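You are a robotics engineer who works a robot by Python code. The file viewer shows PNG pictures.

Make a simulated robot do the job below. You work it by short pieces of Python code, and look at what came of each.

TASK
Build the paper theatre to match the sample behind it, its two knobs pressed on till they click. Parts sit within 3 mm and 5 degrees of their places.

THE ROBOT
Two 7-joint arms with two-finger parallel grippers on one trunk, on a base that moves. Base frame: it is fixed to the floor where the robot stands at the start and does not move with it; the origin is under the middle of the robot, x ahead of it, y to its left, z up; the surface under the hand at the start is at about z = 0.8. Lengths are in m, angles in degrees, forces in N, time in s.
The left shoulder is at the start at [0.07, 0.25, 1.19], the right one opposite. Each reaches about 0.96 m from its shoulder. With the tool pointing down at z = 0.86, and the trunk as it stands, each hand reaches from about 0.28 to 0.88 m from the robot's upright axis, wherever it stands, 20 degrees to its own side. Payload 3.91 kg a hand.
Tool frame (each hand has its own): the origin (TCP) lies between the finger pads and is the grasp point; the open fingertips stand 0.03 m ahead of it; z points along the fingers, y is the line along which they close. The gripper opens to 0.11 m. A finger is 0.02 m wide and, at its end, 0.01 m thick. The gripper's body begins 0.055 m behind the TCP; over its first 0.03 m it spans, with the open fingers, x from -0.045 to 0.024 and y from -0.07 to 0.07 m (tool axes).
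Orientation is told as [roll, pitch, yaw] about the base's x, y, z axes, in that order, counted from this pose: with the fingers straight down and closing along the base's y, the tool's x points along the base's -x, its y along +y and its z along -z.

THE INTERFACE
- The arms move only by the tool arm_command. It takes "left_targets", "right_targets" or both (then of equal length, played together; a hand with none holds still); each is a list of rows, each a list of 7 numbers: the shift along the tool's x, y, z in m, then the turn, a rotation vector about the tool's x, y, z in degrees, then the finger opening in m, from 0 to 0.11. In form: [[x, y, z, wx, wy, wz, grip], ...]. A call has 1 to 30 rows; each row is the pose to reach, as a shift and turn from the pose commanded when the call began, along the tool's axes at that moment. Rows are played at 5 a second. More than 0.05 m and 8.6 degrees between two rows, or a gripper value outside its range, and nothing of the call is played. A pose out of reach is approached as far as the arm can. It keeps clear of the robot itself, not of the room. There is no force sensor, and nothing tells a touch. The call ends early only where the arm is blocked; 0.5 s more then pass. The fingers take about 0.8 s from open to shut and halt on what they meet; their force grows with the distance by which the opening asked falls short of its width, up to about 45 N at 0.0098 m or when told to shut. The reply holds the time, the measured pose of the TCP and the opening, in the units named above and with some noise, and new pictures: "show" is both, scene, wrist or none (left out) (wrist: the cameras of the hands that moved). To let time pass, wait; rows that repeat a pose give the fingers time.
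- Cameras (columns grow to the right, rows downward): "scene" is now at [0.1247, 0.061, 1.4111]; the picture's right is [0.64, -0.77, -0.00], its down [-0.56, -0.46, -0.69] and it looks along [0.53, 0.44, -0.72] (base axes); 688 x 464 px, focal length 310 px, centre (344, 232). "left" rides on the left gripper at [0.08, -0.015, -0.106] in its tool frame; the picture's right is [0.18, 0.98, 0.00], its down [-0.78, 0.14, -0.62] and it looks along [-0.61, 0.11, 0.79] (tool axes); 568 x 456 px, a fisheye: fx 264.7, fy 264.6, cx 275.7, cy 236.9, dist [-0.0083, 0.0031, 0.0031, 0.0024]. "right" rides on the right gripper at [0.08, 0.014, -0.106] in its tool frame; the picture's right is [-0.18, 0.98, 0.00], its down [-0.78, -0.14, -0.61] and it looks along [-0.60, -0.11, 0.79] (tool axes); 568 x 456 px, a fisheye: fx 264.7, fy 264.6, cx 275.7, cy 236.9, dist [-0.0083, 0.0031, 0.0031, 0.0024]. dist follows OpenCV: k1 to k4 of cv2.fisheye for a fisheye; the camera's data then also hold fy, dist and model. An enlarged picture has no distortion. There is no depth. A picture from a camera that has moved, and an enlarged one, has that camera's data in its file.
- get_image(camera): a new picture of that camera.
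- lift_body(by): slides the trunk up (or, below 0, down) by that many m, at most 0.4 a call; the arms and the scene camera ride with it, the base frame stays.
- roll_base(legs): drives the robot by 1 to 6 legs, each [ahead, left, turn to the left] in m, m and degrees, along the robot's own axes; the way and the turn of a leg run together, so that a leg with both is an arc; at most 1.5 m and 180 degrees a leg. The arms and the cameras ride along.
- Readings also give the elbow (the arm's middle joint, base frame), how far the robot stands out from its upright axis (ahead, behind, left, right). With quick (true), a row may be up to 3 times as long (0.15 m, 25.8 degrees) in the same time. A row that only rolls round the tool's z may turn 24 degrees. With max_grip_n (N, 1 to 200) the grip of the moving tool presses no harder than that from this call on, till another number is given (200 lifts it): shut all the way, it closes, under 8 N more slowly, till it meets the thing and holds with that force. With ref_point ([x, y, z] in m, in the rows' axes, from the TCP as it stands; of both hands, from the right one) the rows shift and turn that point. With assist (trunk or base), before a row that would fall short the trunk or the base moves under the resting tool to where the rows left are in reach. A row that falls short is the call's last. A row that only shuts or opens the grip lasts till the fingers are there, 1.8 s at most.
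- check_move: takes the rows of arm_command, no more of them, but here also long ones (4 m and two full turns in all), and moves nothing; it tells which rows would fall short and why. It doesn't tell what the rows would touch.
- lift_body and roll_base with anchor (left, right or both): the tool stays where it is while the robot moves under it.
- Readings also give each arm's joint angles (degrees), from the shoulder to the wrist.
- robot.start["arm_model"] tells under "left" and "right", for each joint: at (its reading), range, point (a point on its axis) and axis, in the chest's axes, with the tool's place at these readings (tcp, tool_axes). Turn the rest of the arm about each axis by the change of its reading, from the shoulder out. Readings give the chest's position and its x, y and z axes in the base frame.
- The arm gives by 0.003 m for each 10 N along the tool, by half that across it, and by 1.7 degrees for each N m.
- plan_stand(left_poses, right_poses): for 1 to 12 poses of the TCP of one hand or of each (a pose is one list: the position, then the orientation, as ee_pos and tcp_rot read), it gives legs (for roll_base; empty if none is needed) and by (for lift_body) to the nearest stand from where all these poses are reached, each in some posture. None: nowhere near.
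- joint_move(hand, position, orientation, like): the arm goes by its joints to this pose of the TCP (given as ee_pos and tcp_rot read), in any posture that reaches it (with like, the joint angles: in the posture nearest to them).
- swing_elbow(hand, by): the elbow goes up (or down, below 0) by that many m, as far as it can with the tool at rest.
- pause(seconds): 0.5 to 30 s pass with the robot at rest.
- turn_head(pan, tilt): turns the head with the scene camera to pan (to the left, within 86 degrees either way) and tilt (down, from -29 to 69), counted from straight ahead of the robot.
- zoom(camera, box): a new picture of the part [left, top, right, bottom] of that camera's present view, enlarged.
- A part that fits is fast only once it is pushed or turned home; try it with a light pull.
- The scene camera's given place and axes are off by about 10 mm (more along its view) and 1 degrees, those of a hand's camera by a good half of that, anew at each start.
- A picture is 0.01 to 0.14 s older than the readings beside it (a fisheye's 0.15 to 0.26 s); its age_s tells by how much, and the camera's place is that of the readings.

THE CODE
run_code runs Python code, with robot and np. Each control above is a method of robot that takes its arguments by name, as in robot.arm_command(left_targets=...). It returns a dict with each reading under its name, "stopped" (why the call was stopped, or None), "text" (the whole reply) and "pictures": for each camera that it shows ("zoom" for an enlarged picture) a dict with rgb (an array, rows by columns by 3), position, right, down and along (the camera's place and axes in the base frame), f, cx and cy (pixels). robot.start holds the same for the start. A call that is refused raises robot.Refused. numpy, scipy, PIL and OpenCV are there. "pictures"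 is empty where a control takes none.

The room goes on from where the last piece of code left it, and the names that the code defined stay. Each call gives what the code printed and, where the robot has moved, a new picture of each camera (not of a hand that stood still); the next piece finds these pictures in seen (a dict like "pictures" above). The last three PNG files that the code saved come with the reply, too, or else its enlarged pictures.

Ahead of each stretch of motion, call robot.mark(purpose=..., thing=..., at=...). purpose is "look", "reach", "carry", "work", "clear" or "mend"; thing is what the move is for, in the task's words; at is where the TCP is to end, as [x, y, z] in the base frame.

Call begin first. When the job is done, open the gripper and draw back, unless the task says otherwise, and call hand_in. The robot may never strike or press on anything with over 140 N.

Request:
begin()

```text
The code runs in /workdir/runs/start0.
time: 0.0
left_ee_pos: [0.4473, 0.5633, 1.0778]
left_tcp_rot: [-0.1, 0.2, 0.0]
left_finger_gap: 0.11
left_joint angles: [6.3, 98.5, -1.2, 106.7, 99.5, -92.4, 16.3]
left_elbow: [0.0821, 0.6441, 1.2485]
right_ee_pos: [0.4175, 0.0798, 1.1121]
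right_tcp_rot: [-0.1, 0.0, 0.0]
right_finger_gap: 0.1099
right_joint angles: [82.5, 3.2, -65.4, 107.8, 89.8, -115.2, 102.8]
right_elbow: [0.4688, -0.2538, 1.1448]
trunk travel left (down, up): [-0.625, 0.315]
robot x, y, heading: [-0.0011, 0.0042, -0.1]
stands out: [0.537, 0.29, 0.719, 0.329]
chest position: [0.0034, 0.0036, 1.1902]
chest axes: [[1.0, 0.0, -0.0031], [0.0, 1.0, -0.0022], [0.0031, 0.0022, 1.0]]
head pan, tilt: [39.5, 45.9]
at 0 s; pictures: scene, right, left
```

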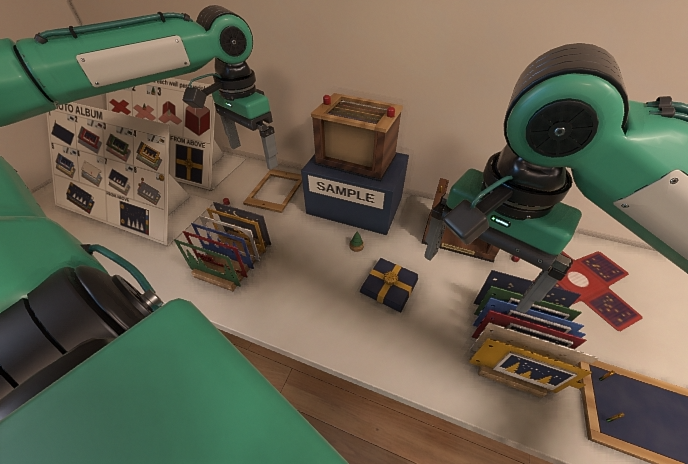

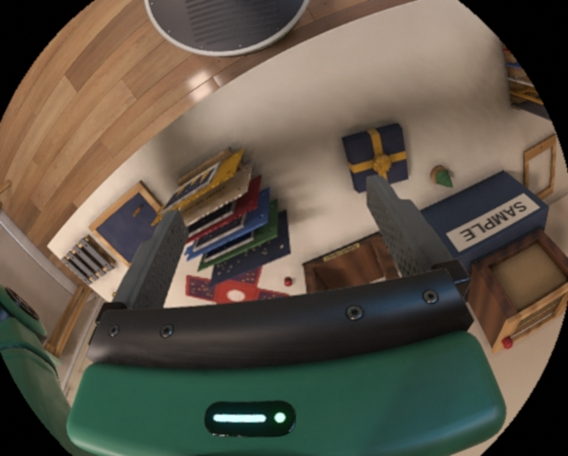

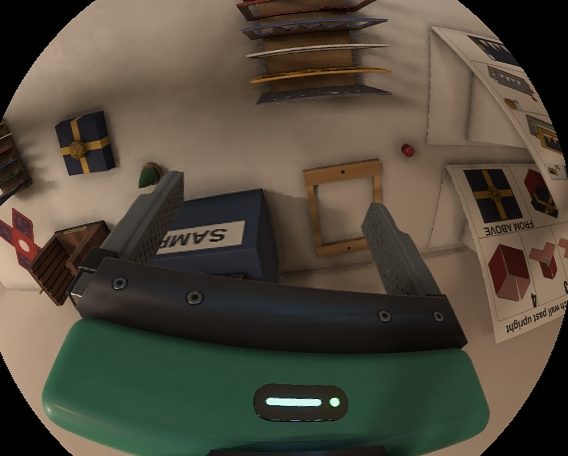

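```python
from PIL import Image
import cv2, json
print(robot.start.keys())
print({k:v for k,v in robot.start['pictures']['scene'].items() if k!='rgb'})
def sv(p,name): Image.fromarray(p['rgb']).save(name)
def zm(cam,box,name):
    r=robot.zoom(camera=cam,box=box); p=r['pictures']['zoom']; sv(p,name); return p
z1=zm('scene',[290,80,430,240],'z1.png')
z2=zm('scene',[40,70,230,250],'z2.png')
z3=zm('scene',[160,160,320,300],'z3.png')
print(z1['rgb'].shape)
```

```text
dict_keys(['stopped', 'text', 'time', 'left_ee_pos', 'left_tcp_rot', 'left_finger_gap', 'left_joint angles', 'left_elbow', 'right_ee_pos', 'right_tcp_rot', 'right_finger_gap', 'right_joint angles', 'right_elbow', 'trunk travel left (down, up)', 'robot x, y, heading', 'stands out', 'chest position', 'chest axes', 'head pan, tilt', 'pictures', 'arm_model'])
{'position': array([0.1247, 0.061 , 1.4111]), 'right': array([ 6.359e-01, -7.717e-01, -3.000e-04]), 'down': array([-0.5565, -0.4583, -0.693 ]), 'along': array([ 0.5347,  0.4409, -0.7209]), 'f': 309.8, 'cx': 344.0, 'cy': 232.0, 'age_s': 0.031}
(464, 688, 3)
at 0 s; pictures: z1.png, z2.png, z3.png
```

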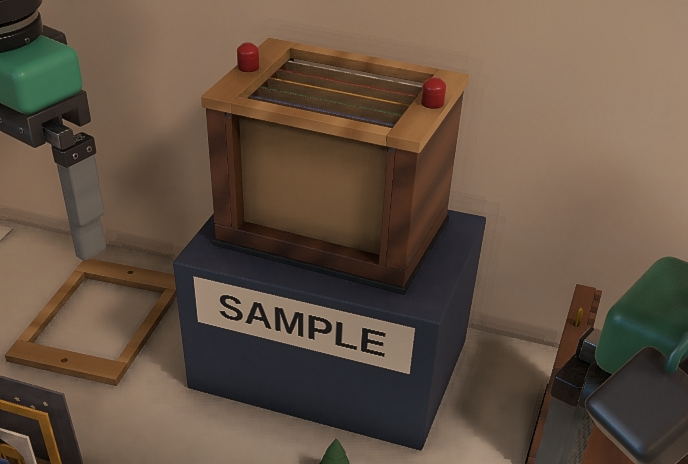

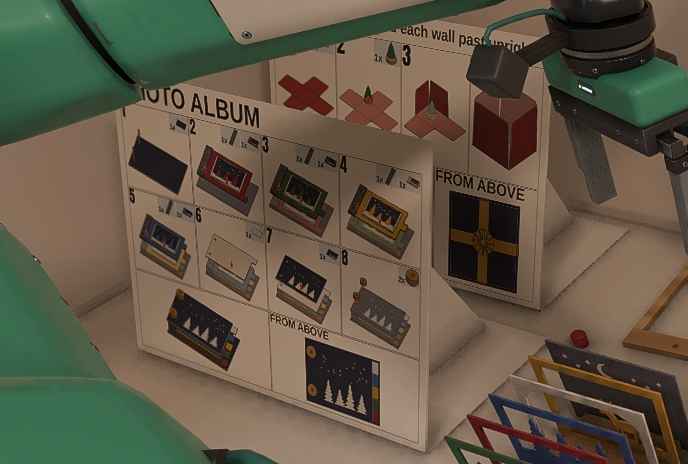

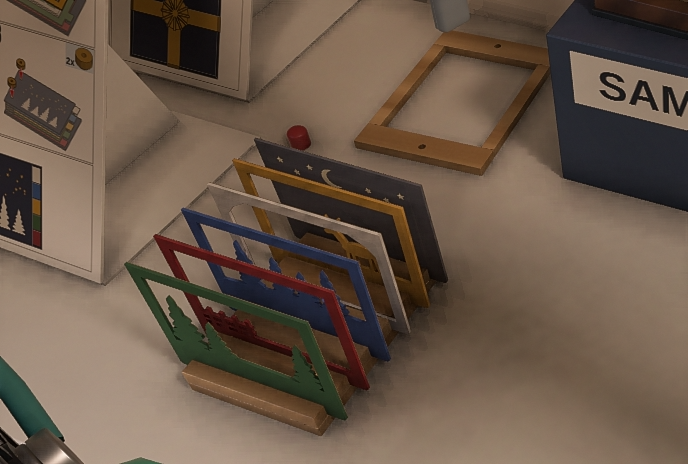

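```python
z1=zm('scene',[325,85,400,135],'z1.png')
z2=zm('scene',[410,165,530,275],'z2.png')
z3=zm('right',[290,215,420,310],'z3.png')
```

```text
at 0 s; pictures: z1.png, z2.png, z3.png
```

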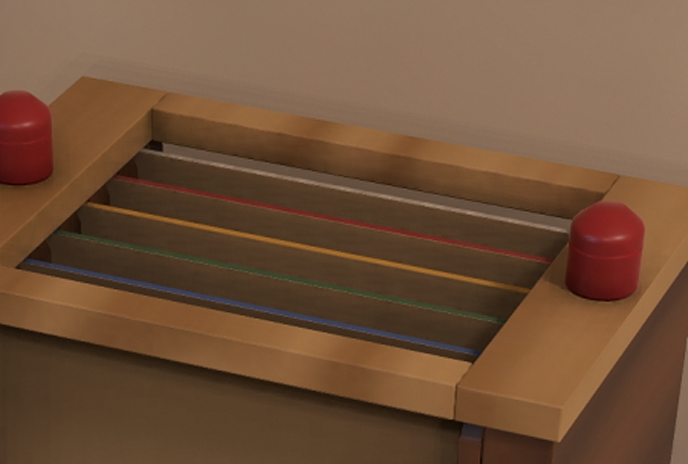

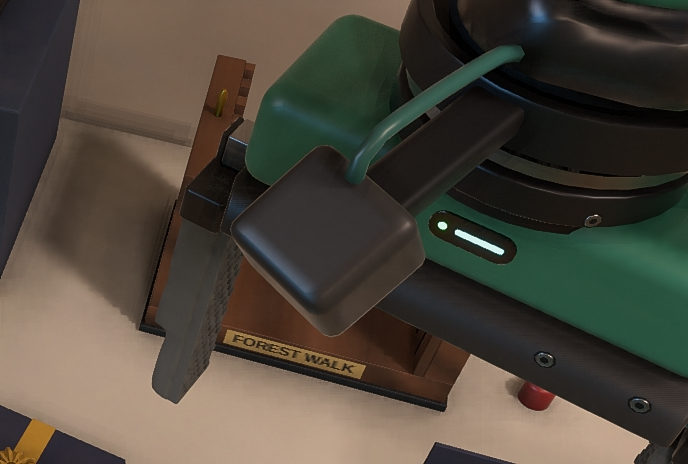

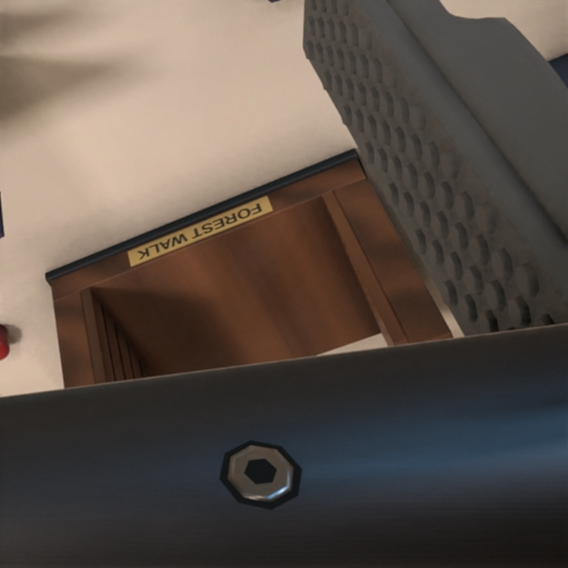

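```python
def ray(p,u,v):
    if p.get('model') and 'fish' in str(p.get('model')):
        K=np.array([[p['f'],0,p['cx']],[0,p['fy'],p['cy']],[0,0,1]])
        xy=cv2.fisheye.undistortPoints(np.array([[[u,v]]],float),K,np.array(p['dist'],float))[0,0]
    else:
        xy=[(u-p['cx'])/p['f'],(v-p['cy'])/p.get('fy',p['f'])]
    d=np.array(p['along'])+xy[0]*np.array(p['right'])+xy[1]*np.array(p['down'])
    return np.array(p['position']),d/np.linalg.norm(d)
def onz(p,u,v,z):
    o,d=ray(p,u,v); return o+d*(z-o[2])/d[2]
def proj(p,X):
    X=np.atleast_2d(X)-np.array(p['position'])
    c=np.stack([X@np.array(p['right']),X@np.array(p['down']),X@np.array(p['along'])],1)
    if p.get('model') and 'fish' in str(p.get('model')):
        r=np.hypot(c[:,0],c[:,1]); th=np.arctan2(r,c[:,2]); k=p['dist']
        td=th*(1+k[0]*th**2+k[1]*th**4+k[2]*th**6+k[3]*th**8)
        return np.stack([p['cx']+p['f']*td*c[:,0]/r,p['cy']+p['fy']*td*c[:,1]/r],1)
    return np.stack([p['cx']+p['f']*c[:,0]/c[:,2],p['cy']+p.get('fy',p['f'])*c[:,1]/c[:,2]],1)
def tri(obs):
    A=np.zeros((3,3));b=np.zeros(3);R=[]
    for p,u,v in obs:
        o,d=ray(p,u,v);M=np.eye(3)-np.outer(d,d);A+=M;b+=M@o;R.append((o,M))
    X=np.linalg.solve(A,b)
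    return X,[round(float(np.linalg.norm(M@(X-o)))*1000,1) for o,M in R]
np.set_printoptions(precision=4,suppress=True,linewidth=160)
S0=robot.start['pictures']
print({k:v for k,v in S0['left'].items() if k!='rgb'})
print({k:v for k,v in z3.items() if k!='rgb'})
s=S0['scene']
for n,(u,v) in dict(rackFL=(193,277),rackFR=(233,292),frameFL=(244,204),frameFR=(281,211),frameBR=(302,177),frameBL=(270,170),knobL=(226,203),knobR=(515,261),thFL=(422,241),thFR=(493,262),sampFL=(305,213),sampFR=(386,235),tree=(357,248),gift=(403,312),edge1=(215,322),edge2=(560,455)).items():
    print(n,onz(s,u,v,0.8))
a=zm('left',[225,0,405,130],'z1.png')
b=zm('left',[285,130,425,270],'z2.png')
c=zm('right',[440,200,568,360],'z3.png')
print(robot.start['arm_model'])
```

```text
{'position': array([0.3674, 0.5491, 1.1826]), 'right': array([-0.1786,  0.9839, -0.0019]), 'down': array([0.7761, 0.142 , 0.6144]), 'along': array([ 0.6047,  0.1083, -0.789 ]), 'f': 264.7, 'cx': 275.7, 'cy': 236.9, 'fy': 264.6, 'dist': array([-0.0083,  0.0031,  0.0031,  0.0024]), 'model': 'fisheye', 'age_s': 0.215}
{'position': array([0.3379, 0.093 , 1.22  ]), 'right': array([ 0.18  ,  0.9837, -0.0005]), 'down': array([ 0.7756, -0.1416,  0.6151]), 'along': array([ 0.605 , -0.1111, -0.7884]), 'f': 991.0, 'cx': -53.8, 'cy': 172.2, 'age_s': 0.213}
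rackFL [0.2318 0.6193 0.8   ]
rackFR [0.267  0.5103 0.8   ]
frameFL [0.4773 0.7401 0.8   ]
frameFR [0.5265 0.6313 0.8   ]
frameBR [0.6841 0.7018 0.8   ]
frameBL [0.6435 0.8136 0.8   ]
knobL [0.4457 0.7856 0.8   ]
knobR [0.7729 0.0393 0.8   ]
thFL [0.6843 0.2534 0.8   ]
thFR [0.7346 0.0807 0.8   ]
sampFL [0.565 0.571 0.8  ]
sampFR [0.6416 0.3397 0.8   ]
tree [0.5549 0.3718 0.8   ]
gift [0.4724 0.1802 0.8   ]
edge1 [0.1964 0.4779 0.8   ]
edge2 [ 0.414  -0.1529  0.8   ]
{'left': {'at': [6.31, 98.55, -1.19, 106.67, 99.53, -92.39, 16.33], 'range': [[-66.0, 170.0], [-23.0, 147.0], [-147.0, 147.0], [2.0, 144.0], [-164.0, 164.0], [-115.0, 115.0], [-172.0, 172.0]], 'point': [[0.0663, 0.1717, 0.0009], [0.0663, 0.2473, 0.0011], [0.0643, 0.366, 0.0191], [0.0795, 0.6428, 0.0629], [0.1984, 0.6285, 0.0717], [0.4396, 0.5579, 0.0832], [0.4399, 0.5581, 0.0282]], 'axis': [[0.0, -1.0, -0.0022], [0.9936, -0.0002, 0.113], [0.0168, -0.9886, -0.1499], [0.091, 0.1508, -0.9844], [-0.9587, 0.2808, -0.0456], [-0.2808, -0.9597, -0.0048], [-0.0051, -0.0035, 1.0]], 'slides': [False, False, False, False, False, False, False], 'tcp': [0.4406, 0.5586, -0.1068], 'tool_axes': [[-1.0, -0.0003, -0.0051], [-0.0003, 1.0, 0.0035], [0.0051, 0.0035, -1.0]]}, 'right': {'at': [82.46, 3.24, -65.42, 107.77, 89.78, -115.18, 102.81], 'range': [[-66.0, 170.0], [-23.0, 147.0], [-147.0, 147.0], [2.0, 144.0], [-164.0, 164.0], [-115.0, 115.0], [-172.0, 172.0]], 'point': [[0.0663, -0.177, 0.0001], [0.0663, -0.2526, 0.0], [0.1851, -0.2594, -0.0154], [0.4644, -0.257, -0.0431], [0.4599, -0.1483, 0.0076], [0.4089, 0.0734, 0.1152], [0.4092, 0.0736, 0.0602]], 'axis': [[0.0, -1.0, -0.0022], [-0.1281, 0.0022, -0.9918], [0.9902, -0.0563, -0.128], [0.0932, -0.4172, 0.904], [-0.2029, 0.881, 0.4275], [0.9751, 0.2216, 0.0061], [0.0055, 0.0035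, -1.0]], 'slides': [False, False, False, False, False, False, False], 'tcp': [0.4099, 0.0741, -0.0748], 'tool_axes': [[-1.0, 0.0002, -0.0055], [0.0002, 1.0, 0.0035], [0.0055, 0.0035, -1.0]]}}
at 0 s; pictures: z1.png, z2.png, z3.png
```

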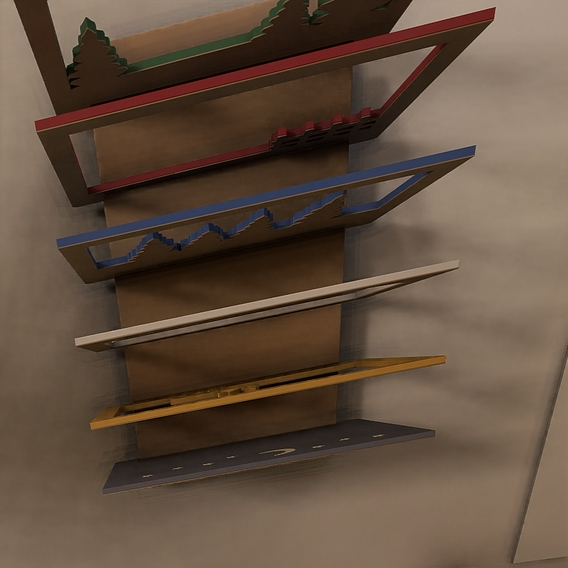

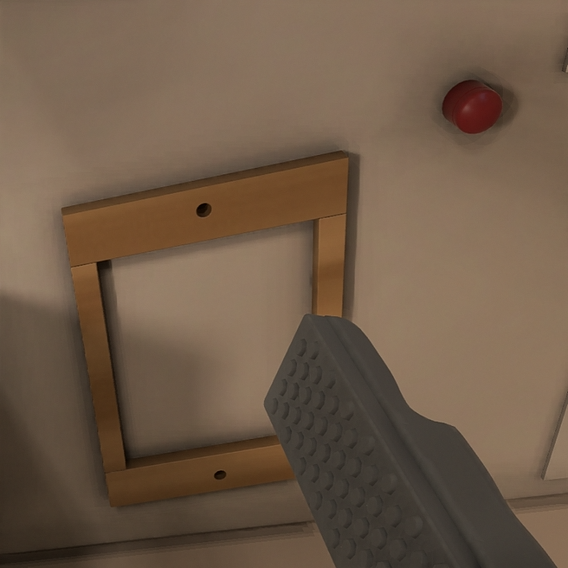

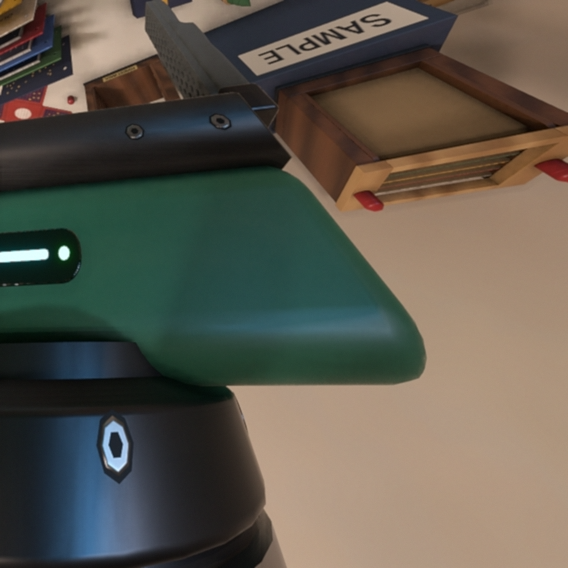

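```python
from scipy.spatial.transform import Rotation as Rot, Slerp
r=robot.get_image(camera='left'); print(r.keys()); print(r['text'])
for i in range(5):
    r=robot.get_image(camera='left'); p=r['pictures']['left']
    print(p['position'],p['right'],p['along'], r.get('left_ee_pos'), r.get('left_tcp_rot'))
for i in range(3):
    r=robot.get_image(camera='scene'); p=r['pictures']['scene']
    print(p['position'],p['right'],p['along'])
R0=np.diag([-1.,1,-1])
def RM(rpy): return Rot.from_euler('xyz',rpy,degrees=True).as_matrix()@R0
def RPY(R): return Rot.from_matrix(R@R0.T).as_euler('xyz',degrees=True)
z1=zm('scene',[300,85,415,185],'z1.png')
```

```text
dict_keys(['stopped', 'text', 'taken', 'pictures'])
taken
[0.3674 0.5491 1.1826] [-0.1786  0.9839 -0.0019] [ 0.6047  0.1083 -0.789 ] None None
[0.3674 0.5491 1.1826] [-0.1786  0.9839 -0.0019] [ 0.6047  0.1083 -0.789 ] None None
[0.3674 0.5491 1.1826] [-0.1786  0.9839 -0.0019] [ 0.6047  0.1083 -0.789 ] None None
[0.3674 0.5491 1.1826] [-0.1786  0.9839 -0.0019] [ 0.6047  0.1083 -0.789 ] None None
[0.3674 0.5491 1.1826] [-0.1786  0.9839 -0.0019] [ 0.6047  0.1083 -0.789 ] None None
[0.1247 0.061  1.4111] [ 0.6359 -0.7717 -0.0003] [ 0.5347  0.4409 -0.7209]
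[0.1247 0.061  1.4111] [ 0.6359 -0.7717 -0.0003] [ 0.5347  0.4409 -0.7209]
[0.1247 0.061  1.4111] [ 0.6359 -0.7717 -0.0003] [ 0.5347  0.4409 -0.7209]
at 0 s; pictures: z1.png
```

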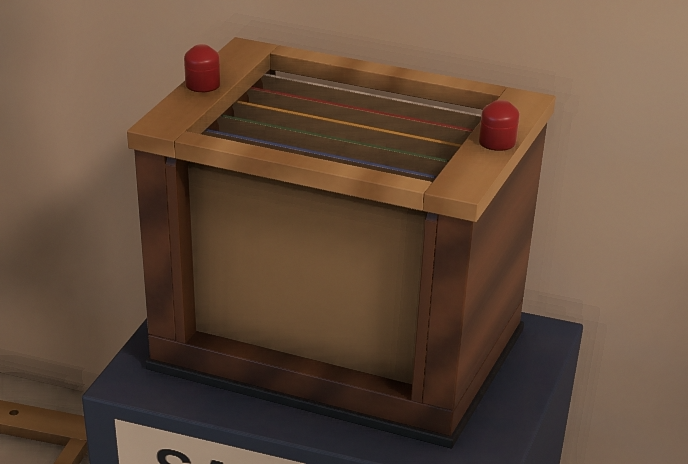

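```python
CMD={'left':[np.array(robot.start['left_ee_pos']),RM([0,0,0]),0.11],'right':[np.array(robot.start['right_ee_pos']),RM([0,0,0]),0.11]}
LOG=[]
def path(hand,wps,vmax=0.04,wmax=7.5,blend=0.03,ease=True,nmin=1):
    """wps: list of (pos,R or None,grip or None); returns a list of absolute poses along a blended path"""
    P=[CMD[hand][0]];Rs=[CMD[hand][1]];G=[CMD[hand][2]]
    for p,R,g in wps:
        P.append(np.array(p,float));Rs.append(Rs[-1] if R is None else R);G.append(G[-1] if g is None else g)
    P=np.array(P);rr=Rot.from_matrix(np.array(Rs))
    seg=[max(np.linalg.norm(P[i+1]-P[i])/vmax,np.degrees((rr[i+1]*rr[i].inv()).magnitude())/wmax,1e-3) for i in range(len(P)-1)]
    T=np.r_[0,np.cumsum(seg)];L=T[-1]
    sl=Slerp(T,rr)
    def pos(t):
        q=np.array([np.interp(t,T,P[:,k]) for k in range(3)])
        for i in range(1,len(P)-1):
            v0=(P[i]-P[i-1])/seg[i-1];v1=(P[i+1]-P[i])/seg[i]
            b=min(blend/vmax,seg[i-1]/2,seg[i]/2)
            if abs(t-T[i])<b: q=q+(v1-v0)*(b-abs(t-T[i]))**2/(4*b)
        return q
    n=max(nmin,int(np.ceil(L+(1.5 if ease else 0))))
    if ease and n>=4:
        w=np.ones(n);w[0]=0.5;w[-1]=0.3;w[-2]=0.7
    else: w=np.ones(n)
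    ts=np.minimum(np.cumsum(w)/w.sum()*L,L)
    return [(pos(t),sl(t).as_matrix(),float(np.interp(t,T,G))) for t in ts]
def rows(hand,poses):
    p0,Rr,_=CMD[hand]
    return [[*map(float,Rr.T@(p-p0)),*map(float,np.degrees(Rot.from_matrix(Rr.T@R).as_rotvec())),float(np.clip(g,0,0.11))] for p,R,g in poses]
def brief(r,hands=('left','right')):
    print('t',r['time'],'stopped',r['stopped'])
    for h in hands:
        print(h,np.array(r[h+'_ee_pos']),r[h+'_tcp_rot'],'gap',r[h+'_finger_gap'],'| err mm',np.round((np.array(r[h+'_ee_pos'])-CMD[h][0])*1000,1),'deg',np.round(np.degrees(Rot.from_matrix(RM(r[h+'_tcp_rot'])@CMD[h][1].T).as_rotvec()),2),'\n   j',r[h+'_joint angles'],'elbow',r[h+'_elbow'])
    print('base',r['robot x, y, heading'],'chest',r['chest position'])
def play(left=None,right=None,show=None,**kw):
    a={};ps={'left':left,'right':right}
    n=max(len(v) for v in ps.values() if v)
    for h,v in ps.items():
        if v:
            v=v+[v[-1]]*(n-len(v));ps[h]=v;a[h+'_targets']=rows(h,v)
    if show: a['show']=show
    r=robot.arm_command(**a,**kw)
    for h,v in ps.items():
        if v: CMD[h]=[v[-1][0].copy(),v[-1][1].copy(),v[-1][2]]
    LOG.append(r);brief(r,[h for h in ps if ps[h]])
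    if r['stopped']: print(r['text'])
    return r
def chk(hand,poses):
    r=robot.check_move(**{hand+'_targets':rows(hand,poses)});print(r['text']);return r
pr=path('right',[([0.69,-0.06,1.14],RM([0,-20,68]),0.11)])
print(len(pr)); chk('right',pr)
robot.mark(purpose='clear',thing='paper theatre',at=[0.69,-0.06,1.14])
r=play(right=pr,show='both'); print(r['text'])
```

```text
11
every row is in reach
t 3.3 stopped None
right [ 0.6874 -0.0615  1.1415] [-0.2, -19.9, 68.1] gap 0.1099 | err mm [-2.6 -1.5  1.5] deg [-0.16 -0.14  0.03] 
   j [89.1, 24.1, -68.6, 80.0, 89.5, -90.8, -12.3] elbow [0.4413, -0.3952, 1.1946]
base [-0.0011, 0.0042, -0.1] chest [0.0042, 0.002, 1.1922]
time: 3.3
left_ee_pos: [0.4477, 0.5635, 1.0775]
left_tcp_rot: [-0.1, 0.2, 0.0]
left_finger_gap: 0.11
left_joint angles: [6.8, 98.1, -1.8, 106.6, 99.2, -92.4, 16.2]
left_elbow: [0.0821, 0.6441, 1.2485]
right_ee_pos: [0.6874, -0.0615, 1.1415]
right_tcp_rot: [-0.2, -19.9, 68.1]
right_finger_gap: 0.1099
right_joint angles: [89.1, 24.1, -68.6, 80.0, 89.5, -90.8, -12.3]
right_elbow: [0.4413, -0.3952, 1.1946]
right joints allow a turn about the tool's z of: [180.0, -150.0]
trunk travel left (down, up): [-0.625, 0.315]
robot x, y, heading: [-0.0011, 0.0042, -0.1]
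stands out: [0.757, 0.29, 0.718, 0.479]
chest position: [0.0042, 0.002, 1.1922]
chest axes: [[1.0, 0.0, -0.0035], [0.0, 1.0, -0.0015], [0.0035, 0.0015, 1.0]]
head pan, tilt: [39.5, 45.9]
at 3 s; pictures: scene, right
```

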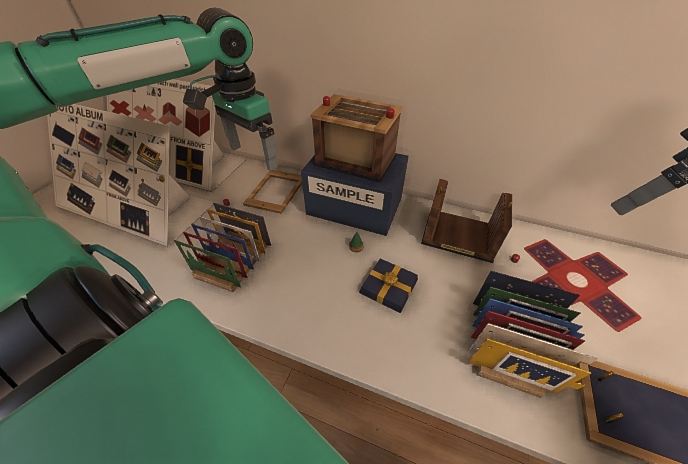

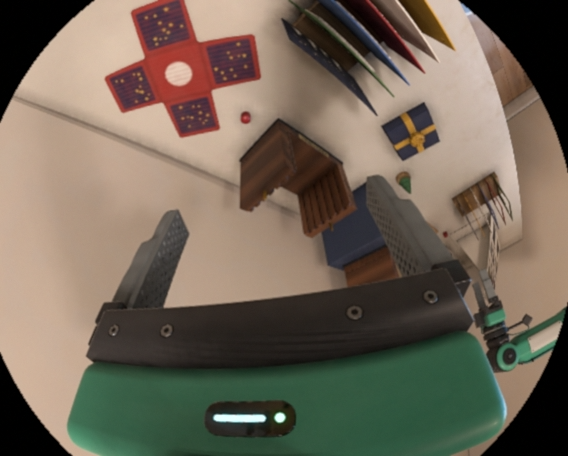

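```python
S1=dict(seen)
ts1=zm('scene',[412,172,528,268],'z1.png')
tr1=zm('right',[230,110,370,250],'z2.png')
tr2=zm('right',[280,165,376,261],'z3.png')
print({k:v for k,v in S1['scene'].items() if k!='rgb'})
```

```text
{'position': array([0.1252, 0.06  , 1.4138]), 'right': array([ 0.6359, -0.7718, -0.0011]), 'down': array([-0.5567, -0.4578, -0.6932]), 'along': array([ 0.5345,  0.4414, -0.7208]), 'f': 309.8, 'cx': 344.0, 'cy': 232.0, 'age_s': 0.036}
at 3 s; pictures: z1.png, z2.png, z3.png
```

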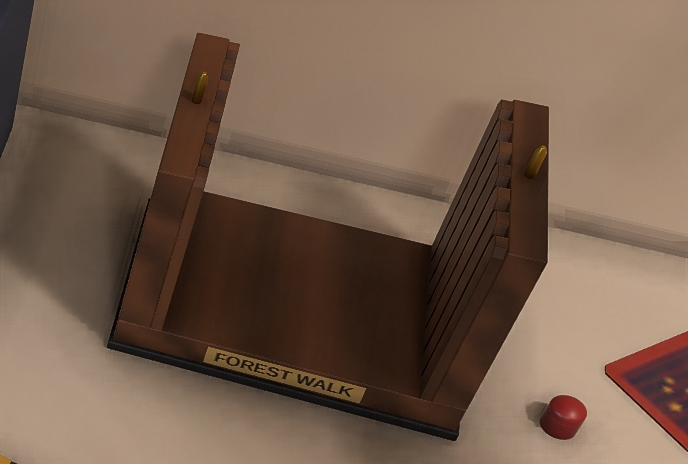

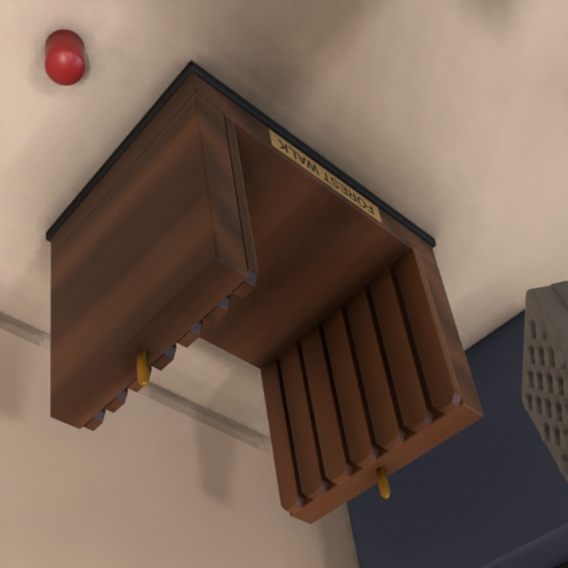

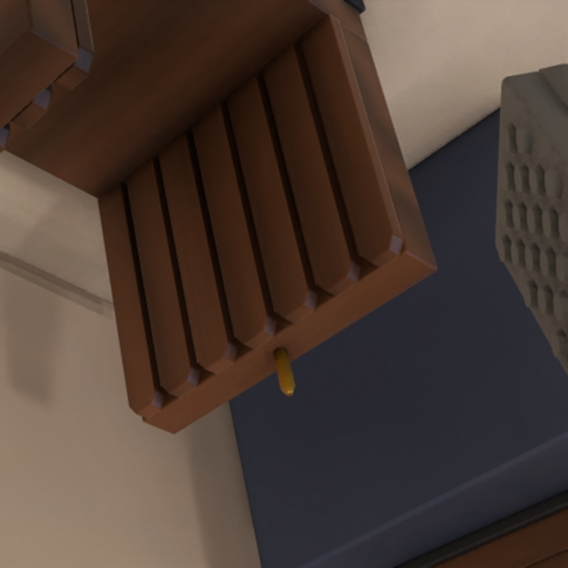

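```python
th={}
for n,(a1,a2) in dict(FLt=((158,173),(483,414)),BLt=((196,33),(310,523)),FRt=((547,262),(217,260)),BRt=((549,107),(51,416)),FLb=((108,347),(436,243)),FRb=((457,440),(191,61)),pinL=((204,72),(386,498)),pinR=((543,146),(144,386)),knobR=((567,400),(66,72))).items():
    th[n]=tri([(ts1,*a1),(tr1,*a2)]);print(n,th[n])
for a1,a2 in [('FLt','BLt'),('FRt','BRt'),('FRt','FLt'),('BRt','BLt'),('pinR','pinL'),('FRb','FLb')]:
    d=th[a2][0]-th[a1][0];print(a1,a2,np.linalg.norm(d),np.degrees(np.arctan2(d[1],d[0])),d[2])
rs1=zm('scene',[165,190,285,300],'z1.png')
rl1=zm('left',[215,0,405,125],'z2.png')
```

```text
FLt (array([0.6849, 0.2516, 0.9218]), [0.6, 0.6])
BLt (array([0.7999, 0.2909, 0.9231]), [1.1, 1.1])
FRt (array([0.7439, 0.0829, 0.9233]), [2.0, 2.0])
BRt (array([0.8575, 0.1209, 0.9247]), [2.3, 2.3])
FLb (array([0.6832, 0.2531, 0.7946]), [1.5, 1.5])
FRb (array([0.7443, 0.0795, 0.7921]), [1.6, 1.6])
pinL (array([0.7453, 0.2629, 0.9426]), [0.8, 0.8])
pinR (array([0.7982, 0.1106, 0.9428]), [2.0, 2.0])
knobR (array([0.7908, 0.0441, 0.8078]), [0.9, 0.9])
FLt BLt 0.1215542745026639 18.857749986260085 0.0013178214507155728
FRt BRt 0.11975598574680175 18.50318483483154 0.0014151628303407104
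FRt FLt 0.1787423976581434 109.27728004475343 -0.0014488873283337034
BRt BLt 0.17948010466548767 108.70034017941566 -0.001546228707958841
pinR pinL 0.1611402161279174 109.13814982204586 -0.0002016668542792477
FRb FLb 0.18399730863352284 109.38103444149432 0.0024727488244579154
at 3 s; pictures: z1.png, z2.png
```

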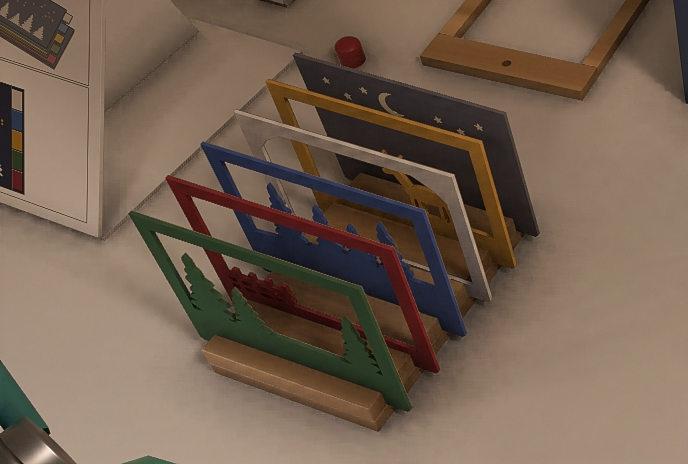

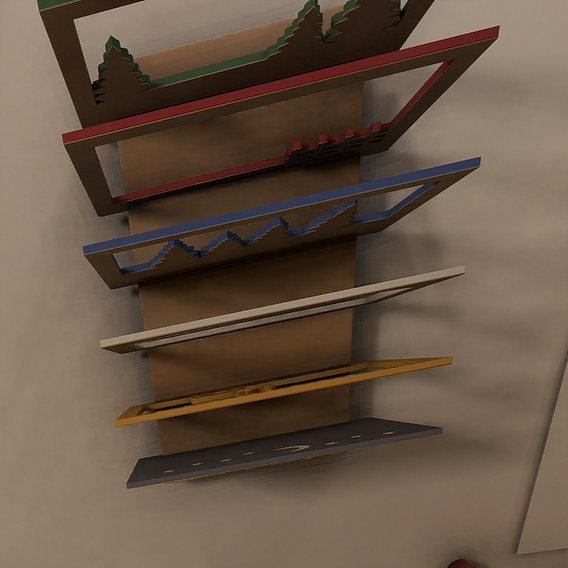

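```python
cd={}
for n,(sl_,ll,sr,lr) in dict(red=((167,177),(499,29),(395,249),(63,138)),blue=((202,144),(480,160),(426,211),(83,250)),white=((235,112),(465,269),(455,175),(100,344)),yellow=((266,81),(453,360),(482,141),(115,423)),dark=((294,55),(442,430),(506,112),(127,486))).items():
    L_=tri([(rs1,*sl_),(rl1,*ll)]);R_=tri([(rs1,*sr),(rl1,*lr)]);d=L_[0]-R_[0]
    cd[n]=(L_[0],R_[0]);print(n,L_,R_,'w',round(np.linalg.norm(d),4),'ang',round(np.degrees(np.arctan2(d[1],d[0])),1),'mid',(L_[0]+R_[0])/2)
print(tri([(rs1,437,371),(rl1,97,215)]),tri([(rs1,465,336),(rl1,108,289)]))
print(onz(rs1,130,213,0.915),onz(rs1,361,287,0.915))
```

```text
red (array([0.2669, 0.6355, 0.9195]), [2.6, 2.6]) (array([0.3127, 0.5041, 0.9189]), [2.3, 2.3]) w 0.1391 ang 109.2 mid [0.2898 0.5698 0.9192]
blue (array([0.2924, 0.6442, 0.9191]), [2.5, 2.5]) (array([0.3384, 0.5127, 0.9194]), [2.1, 2.1]) w 0.1394 ang 109.3 mid [0.3154 0.5785 0.9192]
white (array([0.318 , 0.6533, 0.9189]), [2.4, 2.4]) (array([0.3639, 0.5214, 0.92  ]), [1.9, 1.9]) w 0.1397 ang 109.2 mid [0.3409 0.5873 0.9194]
yellow (array([0.3434, 0.6621, 0.9193]), [2.2, 2.2]) (array([0.389 , 0.5301, 0.9206]), [1.6, 1.6]) w 0.1397 ang 109.0 mid [0.3662 0.5961 0.9199]
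dark (array([0.3663, 0.6692, 0.9197]), [2.0, 2.0]) (array([0.412 , 0.538 , 0.9205]), [1.3, 1.3]) w 0.1389 ang 109.2 mid [0.3891 0.6036 0.9201]
(array([0.3123, 0.5046, 0.816 ]), [4.0, 4.0]) (array([0.3381, 0.5127, 0.8151]), [3.9, 3.9])
[0.2405 0.6347 0.915 ] [0.2865 0.5016 0.915 ]
at 3 s; pictures: none, as the robot has not moved
```

```python
YAW=109.1
U=np.array([np.cos(np.radians(19.1)),np.sin(np.radians(19.1)),0]);V=np.array([-U[1],U[0],0]);Z=np.array([0,0,1.])
Rc=RM([0,0,YAW])
def test(hand,wps):
    return chk(hand,[(np.array(p,float),R,0.02) for p,R in wps])
test('left',[([0.389,0.6036,0.98],Rc),([0.389,0.6036,0.936],Rc),([0.389,0.6036,1.08],Rc),([0.815,0.2,1.08],Rc),([0.815,0.2,0.93],Rc),([0.73,0.17,1.08],Rc),([0.264,0.561,1.08],Rc),([0.264,0.561,0.936],Rc)])
Rc2=RM([0,0,YAW-180])
test('left',[([0.389,0.6036,0.98],Rc2),([0.389,0.6036,0.936],Rc2),([0.389,0.6036,1.08],Rc2),([0.815,0.2,1.08],Rc2),([0.815,0.2,0.93],Rc2),([0.73,0.17,1.08],Rc2),([0.264,0.561,1.08],Rc2),([0.264,0.561,0.936],Rc2)])
s=S1['scene']
print('sheet1 right bottom',onz(s,168,243,0.795),'sheet2',onz(s,211,190,0.795))
for n,(u,v) in dict(sFL=(312,115),sFR=(386,131),sBR=(404,108),sBL=(331,93)).items(): print(n,onz(s,u,v,1.05))
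print(robot.plan_stand(left_poses=[[0.264,0.561,0.936,0,0,109],[0.815,0.2,1.08,0,0,109],[0.815,0.2,0.93,0,0,109],[0.6,0.67,0.83,0,0,19],[0.45,0.79,0.83,0,0,19]])['text'])
```

```text
left hand would fall short: row 4, 5, 6, 7 (row 4: joint 1, 2 at its end (1 is at the shoulder); short by 0.131 m and 0.0 degrees; another posture of the arm reaches the last pose; with assist the robot looks for a place from which the rows are in reach)
left hand would fall short: row 4, 5, 6, 7 (row 4: joint 1, 2 at its end (1 is at the shoulder); short by 0.13 m and 0.0 degrees; another posture of the arm reaches the last pose; with assist the robot looks for a place from which the rows are in reach)
sheet1 right bottom [0.2527 0.7775 0.795 ] sheet2 [0.4581 0.8847 0.795 ]
sFL [0.6635 0.6102 1.05  ]
sFR [0.7148 0.4172 1.05  ]
sBR [0.8474 0.4497 1.05  ]
sBL [0.7979 0.6631 1.05  ]
legs: [[0.15, 0.0, 0.0]]
by: 0.0
at 3 s; pictures: scene
```

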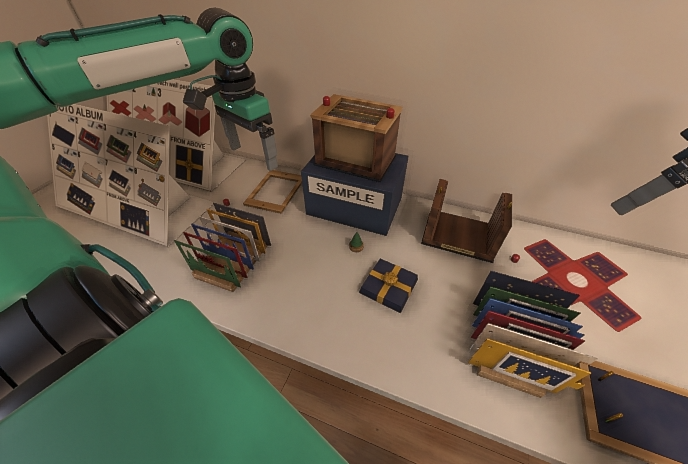

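```python
from scipy.optimize import least_squares
AM=robot.start['arm_model']
def fk(hand,q,chest=np.array([0.004,0.002,1.192]),Rch=np.eye(3)):
    m=AM[hand];R=np.eye(3);t=np.zeros(3);pts=[]
    for i in range(7):
        a=np.array(m['axis'][i]);a=a/np.linalg.norm(a);p=np.array(m['point'][i])
        pts.append(chest+Rch@(R@p+t))
        Ri=Rot.from_rotvec(a*np.radians(q[i]-m['at'][i])).as_matrix()
        t=t+R@(p-Ri@p);R=R@Ri
    return chest+Rch@(R@np.array(m['tcp'])+t),Rch@R@np.array(m['tool_axes']).T,np.array(pts)
print(fk('right',r['right_joint angles'])[:2],RPY(fk('right',r['right_joint angles'])[1]))
def ik(hand,p,R,q0,ez=None,**kw):
    rg=np.array(AM[hand]['range'])
    def f(q):
        a,b,pts=fk(hand,q,**kw)
        return np.r_[(a-p)*1000,np.degrees(Rot.from_matrix(b@R.T).as_rotvec())*5,(q-q0)*0.003,0 if ez is None else (pts[3][2]-ez)*20]
    s_=least_squares(f,np.clip(q0,rg[:,0]+.1,rg[:,1]-.1),bounds=(rg[:,0],rg[:,1]))
    return s_.x,np.linalg.norm(s_.fun[:6]),fk(hand,s_.x,**kw)[2][3]
q0=np.array([40,60,-40,100,90,-92,-60.])
for dx in (0,0.08,0.12):
  print('dx',dx)
  for p in ([0.389,0.6036,0.936],[0.389,0.6036,1.08],[0.264,0.561,0.936],[0.264,0.561,1.08],[0.815,0.2,1.08],[0.815,0.2,0.93]):
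    q,e,el=ik('left',np.array(p),Rc,q0,ez=1.15,chest=np.array([0.004+dx,0.002,1.192]));print(p,np.round(q),round(e,2),el)
zz=zm('scene',[180,290,480,464],'z1.png')
zz=zm('right',[440,0,568,200],'z2.png')
Image.fromarray(S0['right']['rgb']).resize((1136,912)).save('z3.png')
```

```text
(array([ 0.6846, -0.0642,  1.1457]), array([[-0.3501, -0.9266,  0.1371],
       [-0.8699,  0.3759,  0.3194],
       [-0.3475, -0.0074, -0.9377]])) [ -0.451  -20.3345  68.0747]
dx 0
[0.389, 0.6036, 0.936] [ 119.  101. -125.  109.  -97.   86.  -61.] 0.0 [0.0218 0.6449 1.1532]
[0.389, 0.6036, 1.08] [  55.   84.  -38.  132.   94. -115. -172.] 246.38 [0.1227 0.646  1.1766]
[0.264, 0.561, 0.936] [ 101.  119. -109.  128. -100.   87.  -61.] 0.0 [-0.1026  0.6082  1.1516]
[0.264, 0.561, 1.08] [ 146.   94. -124.  144.  105. -115. -172.] 211.07 [0.074  0.6496 1.1795]
[0.815, 0.2, 1.08] [ 110.   26. -116.   82.   90.  -69. -172.] 181.67 [0.4191 0.4066 1.3113]
[0.815, 0.2, 0.93] [ 108.   18. -140.   81.   90.  -44. -172.] 159.42 [0.441  0.3577 1.299 ]
dx 0.08
[0.389, 0.6036, 0.936] [ -31.  147.  -48.  118.   10.   19. -136.] 0.11 [0.3274 0.4789 1.4693]
[0.389, 0.6036, 1.08] [ 147.   93. -129.  142.   98. -115. -172.] 242.1 [0.1576 0.6496 1.1822]
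[0.264, 0.561, 0.936] [ -20.  145.  -64.  134.   32.    8. -172.] 0.11 [0.2668 0.4917 1.4899]
[0.264, 0.561, 1.08] [ 108.   97.  -83.  144.  115. -115. -172.] 227.46 [0.1199 0.6486 1.1862]
[0.815, 0.2, 1.08] [ 106.   32. -105.   91.   90.  -80. -172.] 145.12 [0.4882 0.4436 1.2852]
[0.815, 0.2, 0.93] [ 110.   23. -137.   91.   90.  -49. -172.] 123.97 [0.507  0.3903 1.3082]
dx 0.12
[0.389, 0.6036, 0.936] [ 102.  119. -108.  122.  -99.   86.  -67.] 0.0 [0.0195 0.6092 1.1517]
[0.389, 0.6036, 1.08] [ 116.   95.  -97.  144.  101. -115. -172.] 242.71 [0.179  0.6496 1.1859]
[0.264, 0.561, 0.936] [ -13.  143.  -73.  136.   25.    6. -172.] 0.12 [0.2665 0.5047 1.4921]
[0.264, 0.561, 1.08] [ 102.  100.  -74.  144.  120. -115. -172.] 241.48 [0.1411 0.6468 1.1885]
[0.815, 0.2, 1.08] [ 103.   35.  -99.   96.   90.  -86. -172.] 126.72 [0.5229 0.4601 1.2661]
[0.815, 0.2, 0.93] [ 111.   25. -135.   96.   90.  -51. -172.] 106.79 [0.5392 0.4069 1.3105]
at 3 s; pictures: z1.png, z2.png, z3.png
```

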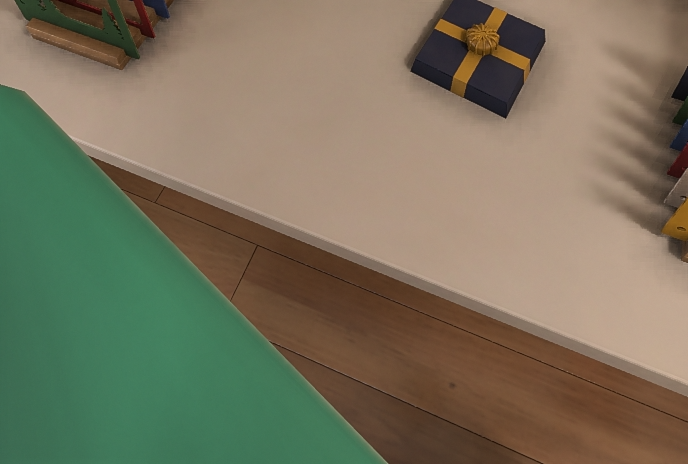

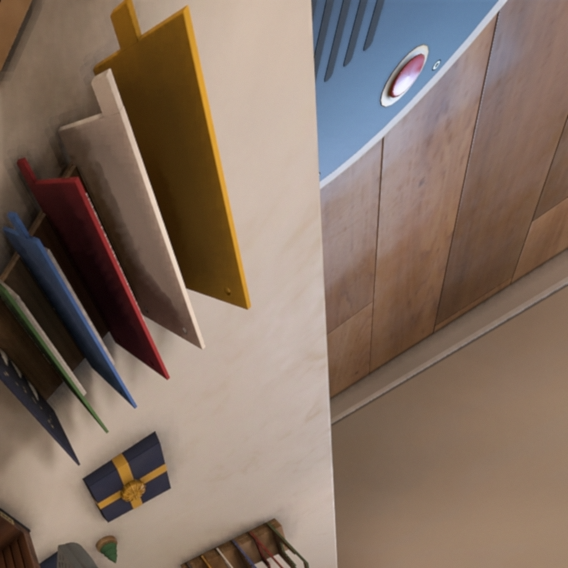

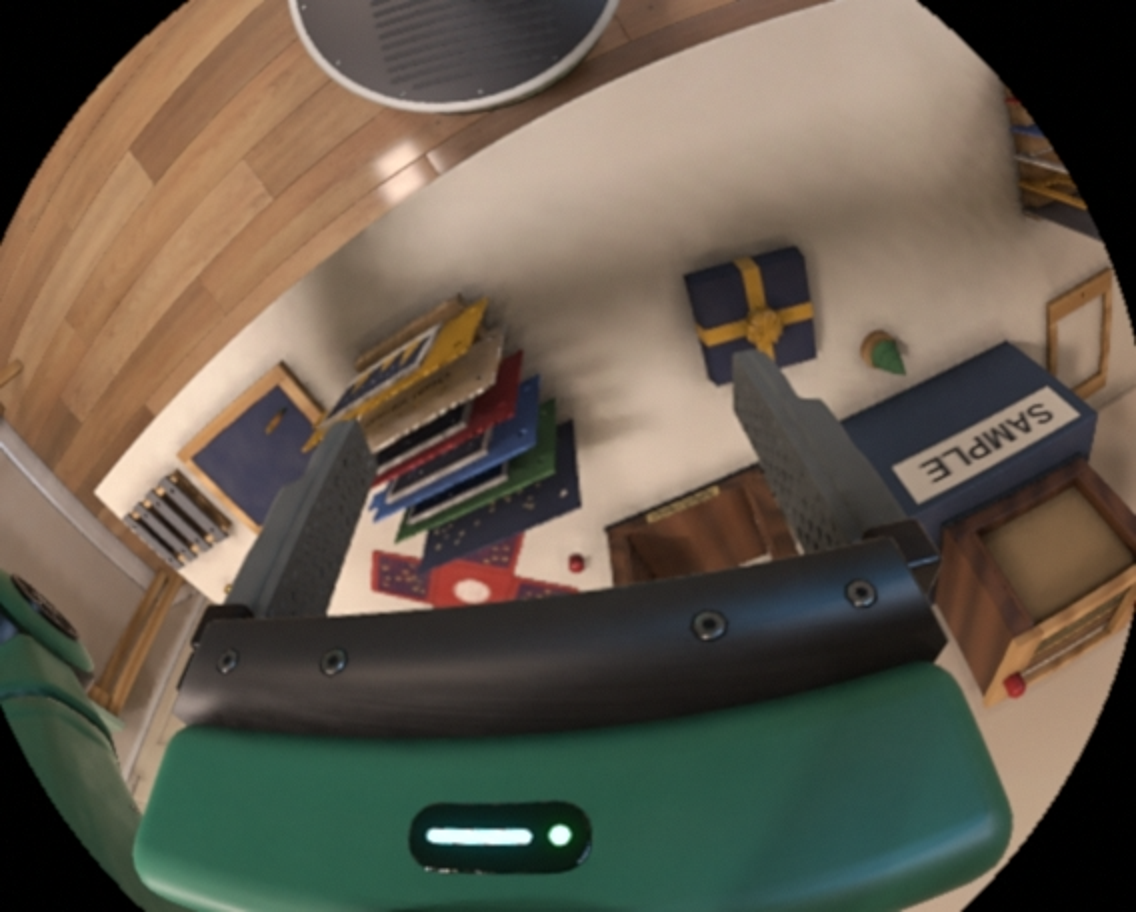

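```python
Rc=RM([0,0,YAW-180])
q0=np.array([40,60,-40,100,90,-92,-40.])
for dx,dy,dz in ((0,0,0),(0.1,-0.02,0),(0.1,-0.02,0.1)):
  print('d',dx,dy,dz)
  for p in ([0.389,0.6036,0.936],[0.389,0.6036,1.06],[0.264,0.561,0.936],[0.264,0.561,1.06],[0.815,0.2,1.07],[0.815,0.2,0.93],[0.45,0.79,0.83],[0.6,0.67,0.83]):
    q,e,el=ik('left',np.array(p),Rc,q0,ez=1.12+dz*0.5,chest=np.array([0.004+dx,0.002+dy,1.192+dz]));print(p,np.round(q),round(e,2),el)
# sample position from its known size
sp=zm('scene',[300,85,415,185],'z1.png')
for z in (1.02,1.03,1.04):
    c=[onz(sp,*uv,z) for uv in ((127,133),(477,205),(555,96),(235,37))];print(z,[np.round([x@U,x@V],3) for x in c],np.linalg.norm(c[0]-c[1]))
```

```text
d 0 0 0
[0.389, 0.6036, 0.936] [ 136.  104. -137.  109.   80.  -91.  -62.] 0.0 [0.0203 0.6402 1.1216]
[0.389, 0.6036, 1.06] [ -29.   77.   48.  109.   85. -111.  -61.] 0.0 [0.0447 0.642  1.1185]
[0.264, 0.561, 0.936] [ 110.  121. -114.  128.   78.  -91.  -61.] 0.0 [-0.1042  0.6025  1.1208]
[0.264, 0.561, 1.06] [ -64.   63.   84.  129.   92. -111.  -59.] 0.0 [-0.0785  0.6136  1.1187]
[0.815, 0.2, 1.07] [  79.   -2.   -7.   33.    7. -112.  -65.] 0.02 [0.4667 0.2335 1.138 ]
[0.815, 0.2, 0.93] [ 78.  11. -67.  33.  66. -91. -51.] 0.0 [0.4599 0.3061 1.1199]
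[0.45, 0.79, 0.83] [ 28.  79. -41.  61.  87. -74. -93.] 0.0 [0.1267 0.639  1.12  ]
[0.6, 0.67, 0.83] [ 66.  64. -81.  56.  88. -75. -79.] 0.0 [0.25   0.5995 1.1191]
d 0.1 -0.02 0
[0.389, 0.6036, 0.936] [ 113.  117. -114.  117.   79.  -91.  -70.] 0.0 [0.0186 0.5929 1.1209]
[0.389, 0.6036, 1.06] [ 118.  114.  -99.  117.   88. -111.  -68.] 0.0 [0.0416 0.6017 1.1211]
[0.264, 0.561, 0.936] [ 104.  138. -107.  132.   78.  -92.  -75.] 0.0 [-0.1034  0.5126  1.1205]
[0.264, 0.561, 1.06] [ 106.  134.  -85.  132.   93. -110.  -72.] 0.0 [-0.082   0.5318  1.1205]
[0.815, 0.2, 1.07] [  76.   26.  -54.   71.   67. -113.  -34.] 0.0 [0.5296 0.3905 1.1201]
[0.815, 0.2, 0.93] [ 77.  31. -79.  71.  78. -91. -32.] 0.0 [0.5156 0.4184 1.1196]
[0.45, 0.79, 0.83] [ 126.   98. -147.   71.   93.  -68.  -96.] 0.03 [0.1459 0.6273 1.1557]
[0.6, 0.67, 0.83] [ 40.  77. -54.  74.  84. -75. -76.] 0.0 [0.2473 0.6154 1.1197]
d 0.1 -0.02 0.1
[0.389, 0.6036, 0.936] [ 125.  121. -135.  112.   69.  -84.  -72.] 0.0 [0.0219 0.5806 1.1708]
[0.389, 0.6036, 1.06] [ 128.  121. -118.  117.   76. -103.  -71.] 0.0 [0.0275 0.583  1.171 ]
[0.264, 0.561, 0.936] [ 112.  140. -125.  127.   64.  -84.  -78.] 0.0 [-0.0987  0.4996  1.1706]
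[0.264, 0.561, 1.06] [ 114.  139. -105.  133.   78. -103.  -77.] 0.0 [-0.0935  0.5046  1.1706]
[0.815, 0.2, 1.07] [  68.   27.  -56.   72.   64. -105.  -35.] 0.0 [0.5133 0.3955 1.1701]
[0.815, 0.2, 0.93] [ 69.  29. -79.  66.  73. -83. -34.] 0.0 [0.5092 0.4034 1.1696]
[0.45, 0.79, 0.83] [ -13.   72.   -5.   61.   83.  -66. -100.] 0.0 [0.1628 0.6104 1.1703]
[0.6, 0.67, 0.83] [ 34.  69. -54.  64.  82. -67. -80.] 0.0 [0.2689 0.5974 1.1698]
1.02 [array([0.89 , 0.395]), array([0.877, 0.174]), array([1.029, 0.165]), array([1.043, 0.386])] 0.22052633774015498
1.03 [array([0.871, 0.385]), array([0.858, 0.17 ]), array([1.006, 0.161]), array([1.02 , 0.376])] 0.2149263799509179
1.04 [array([0.851, 0.375]), array([0.839, 0.166]), array([0.983, 0.157]), array([0.997, 0.367])] 0.20932642216168085
at 3 s; pictures: z1.png
```

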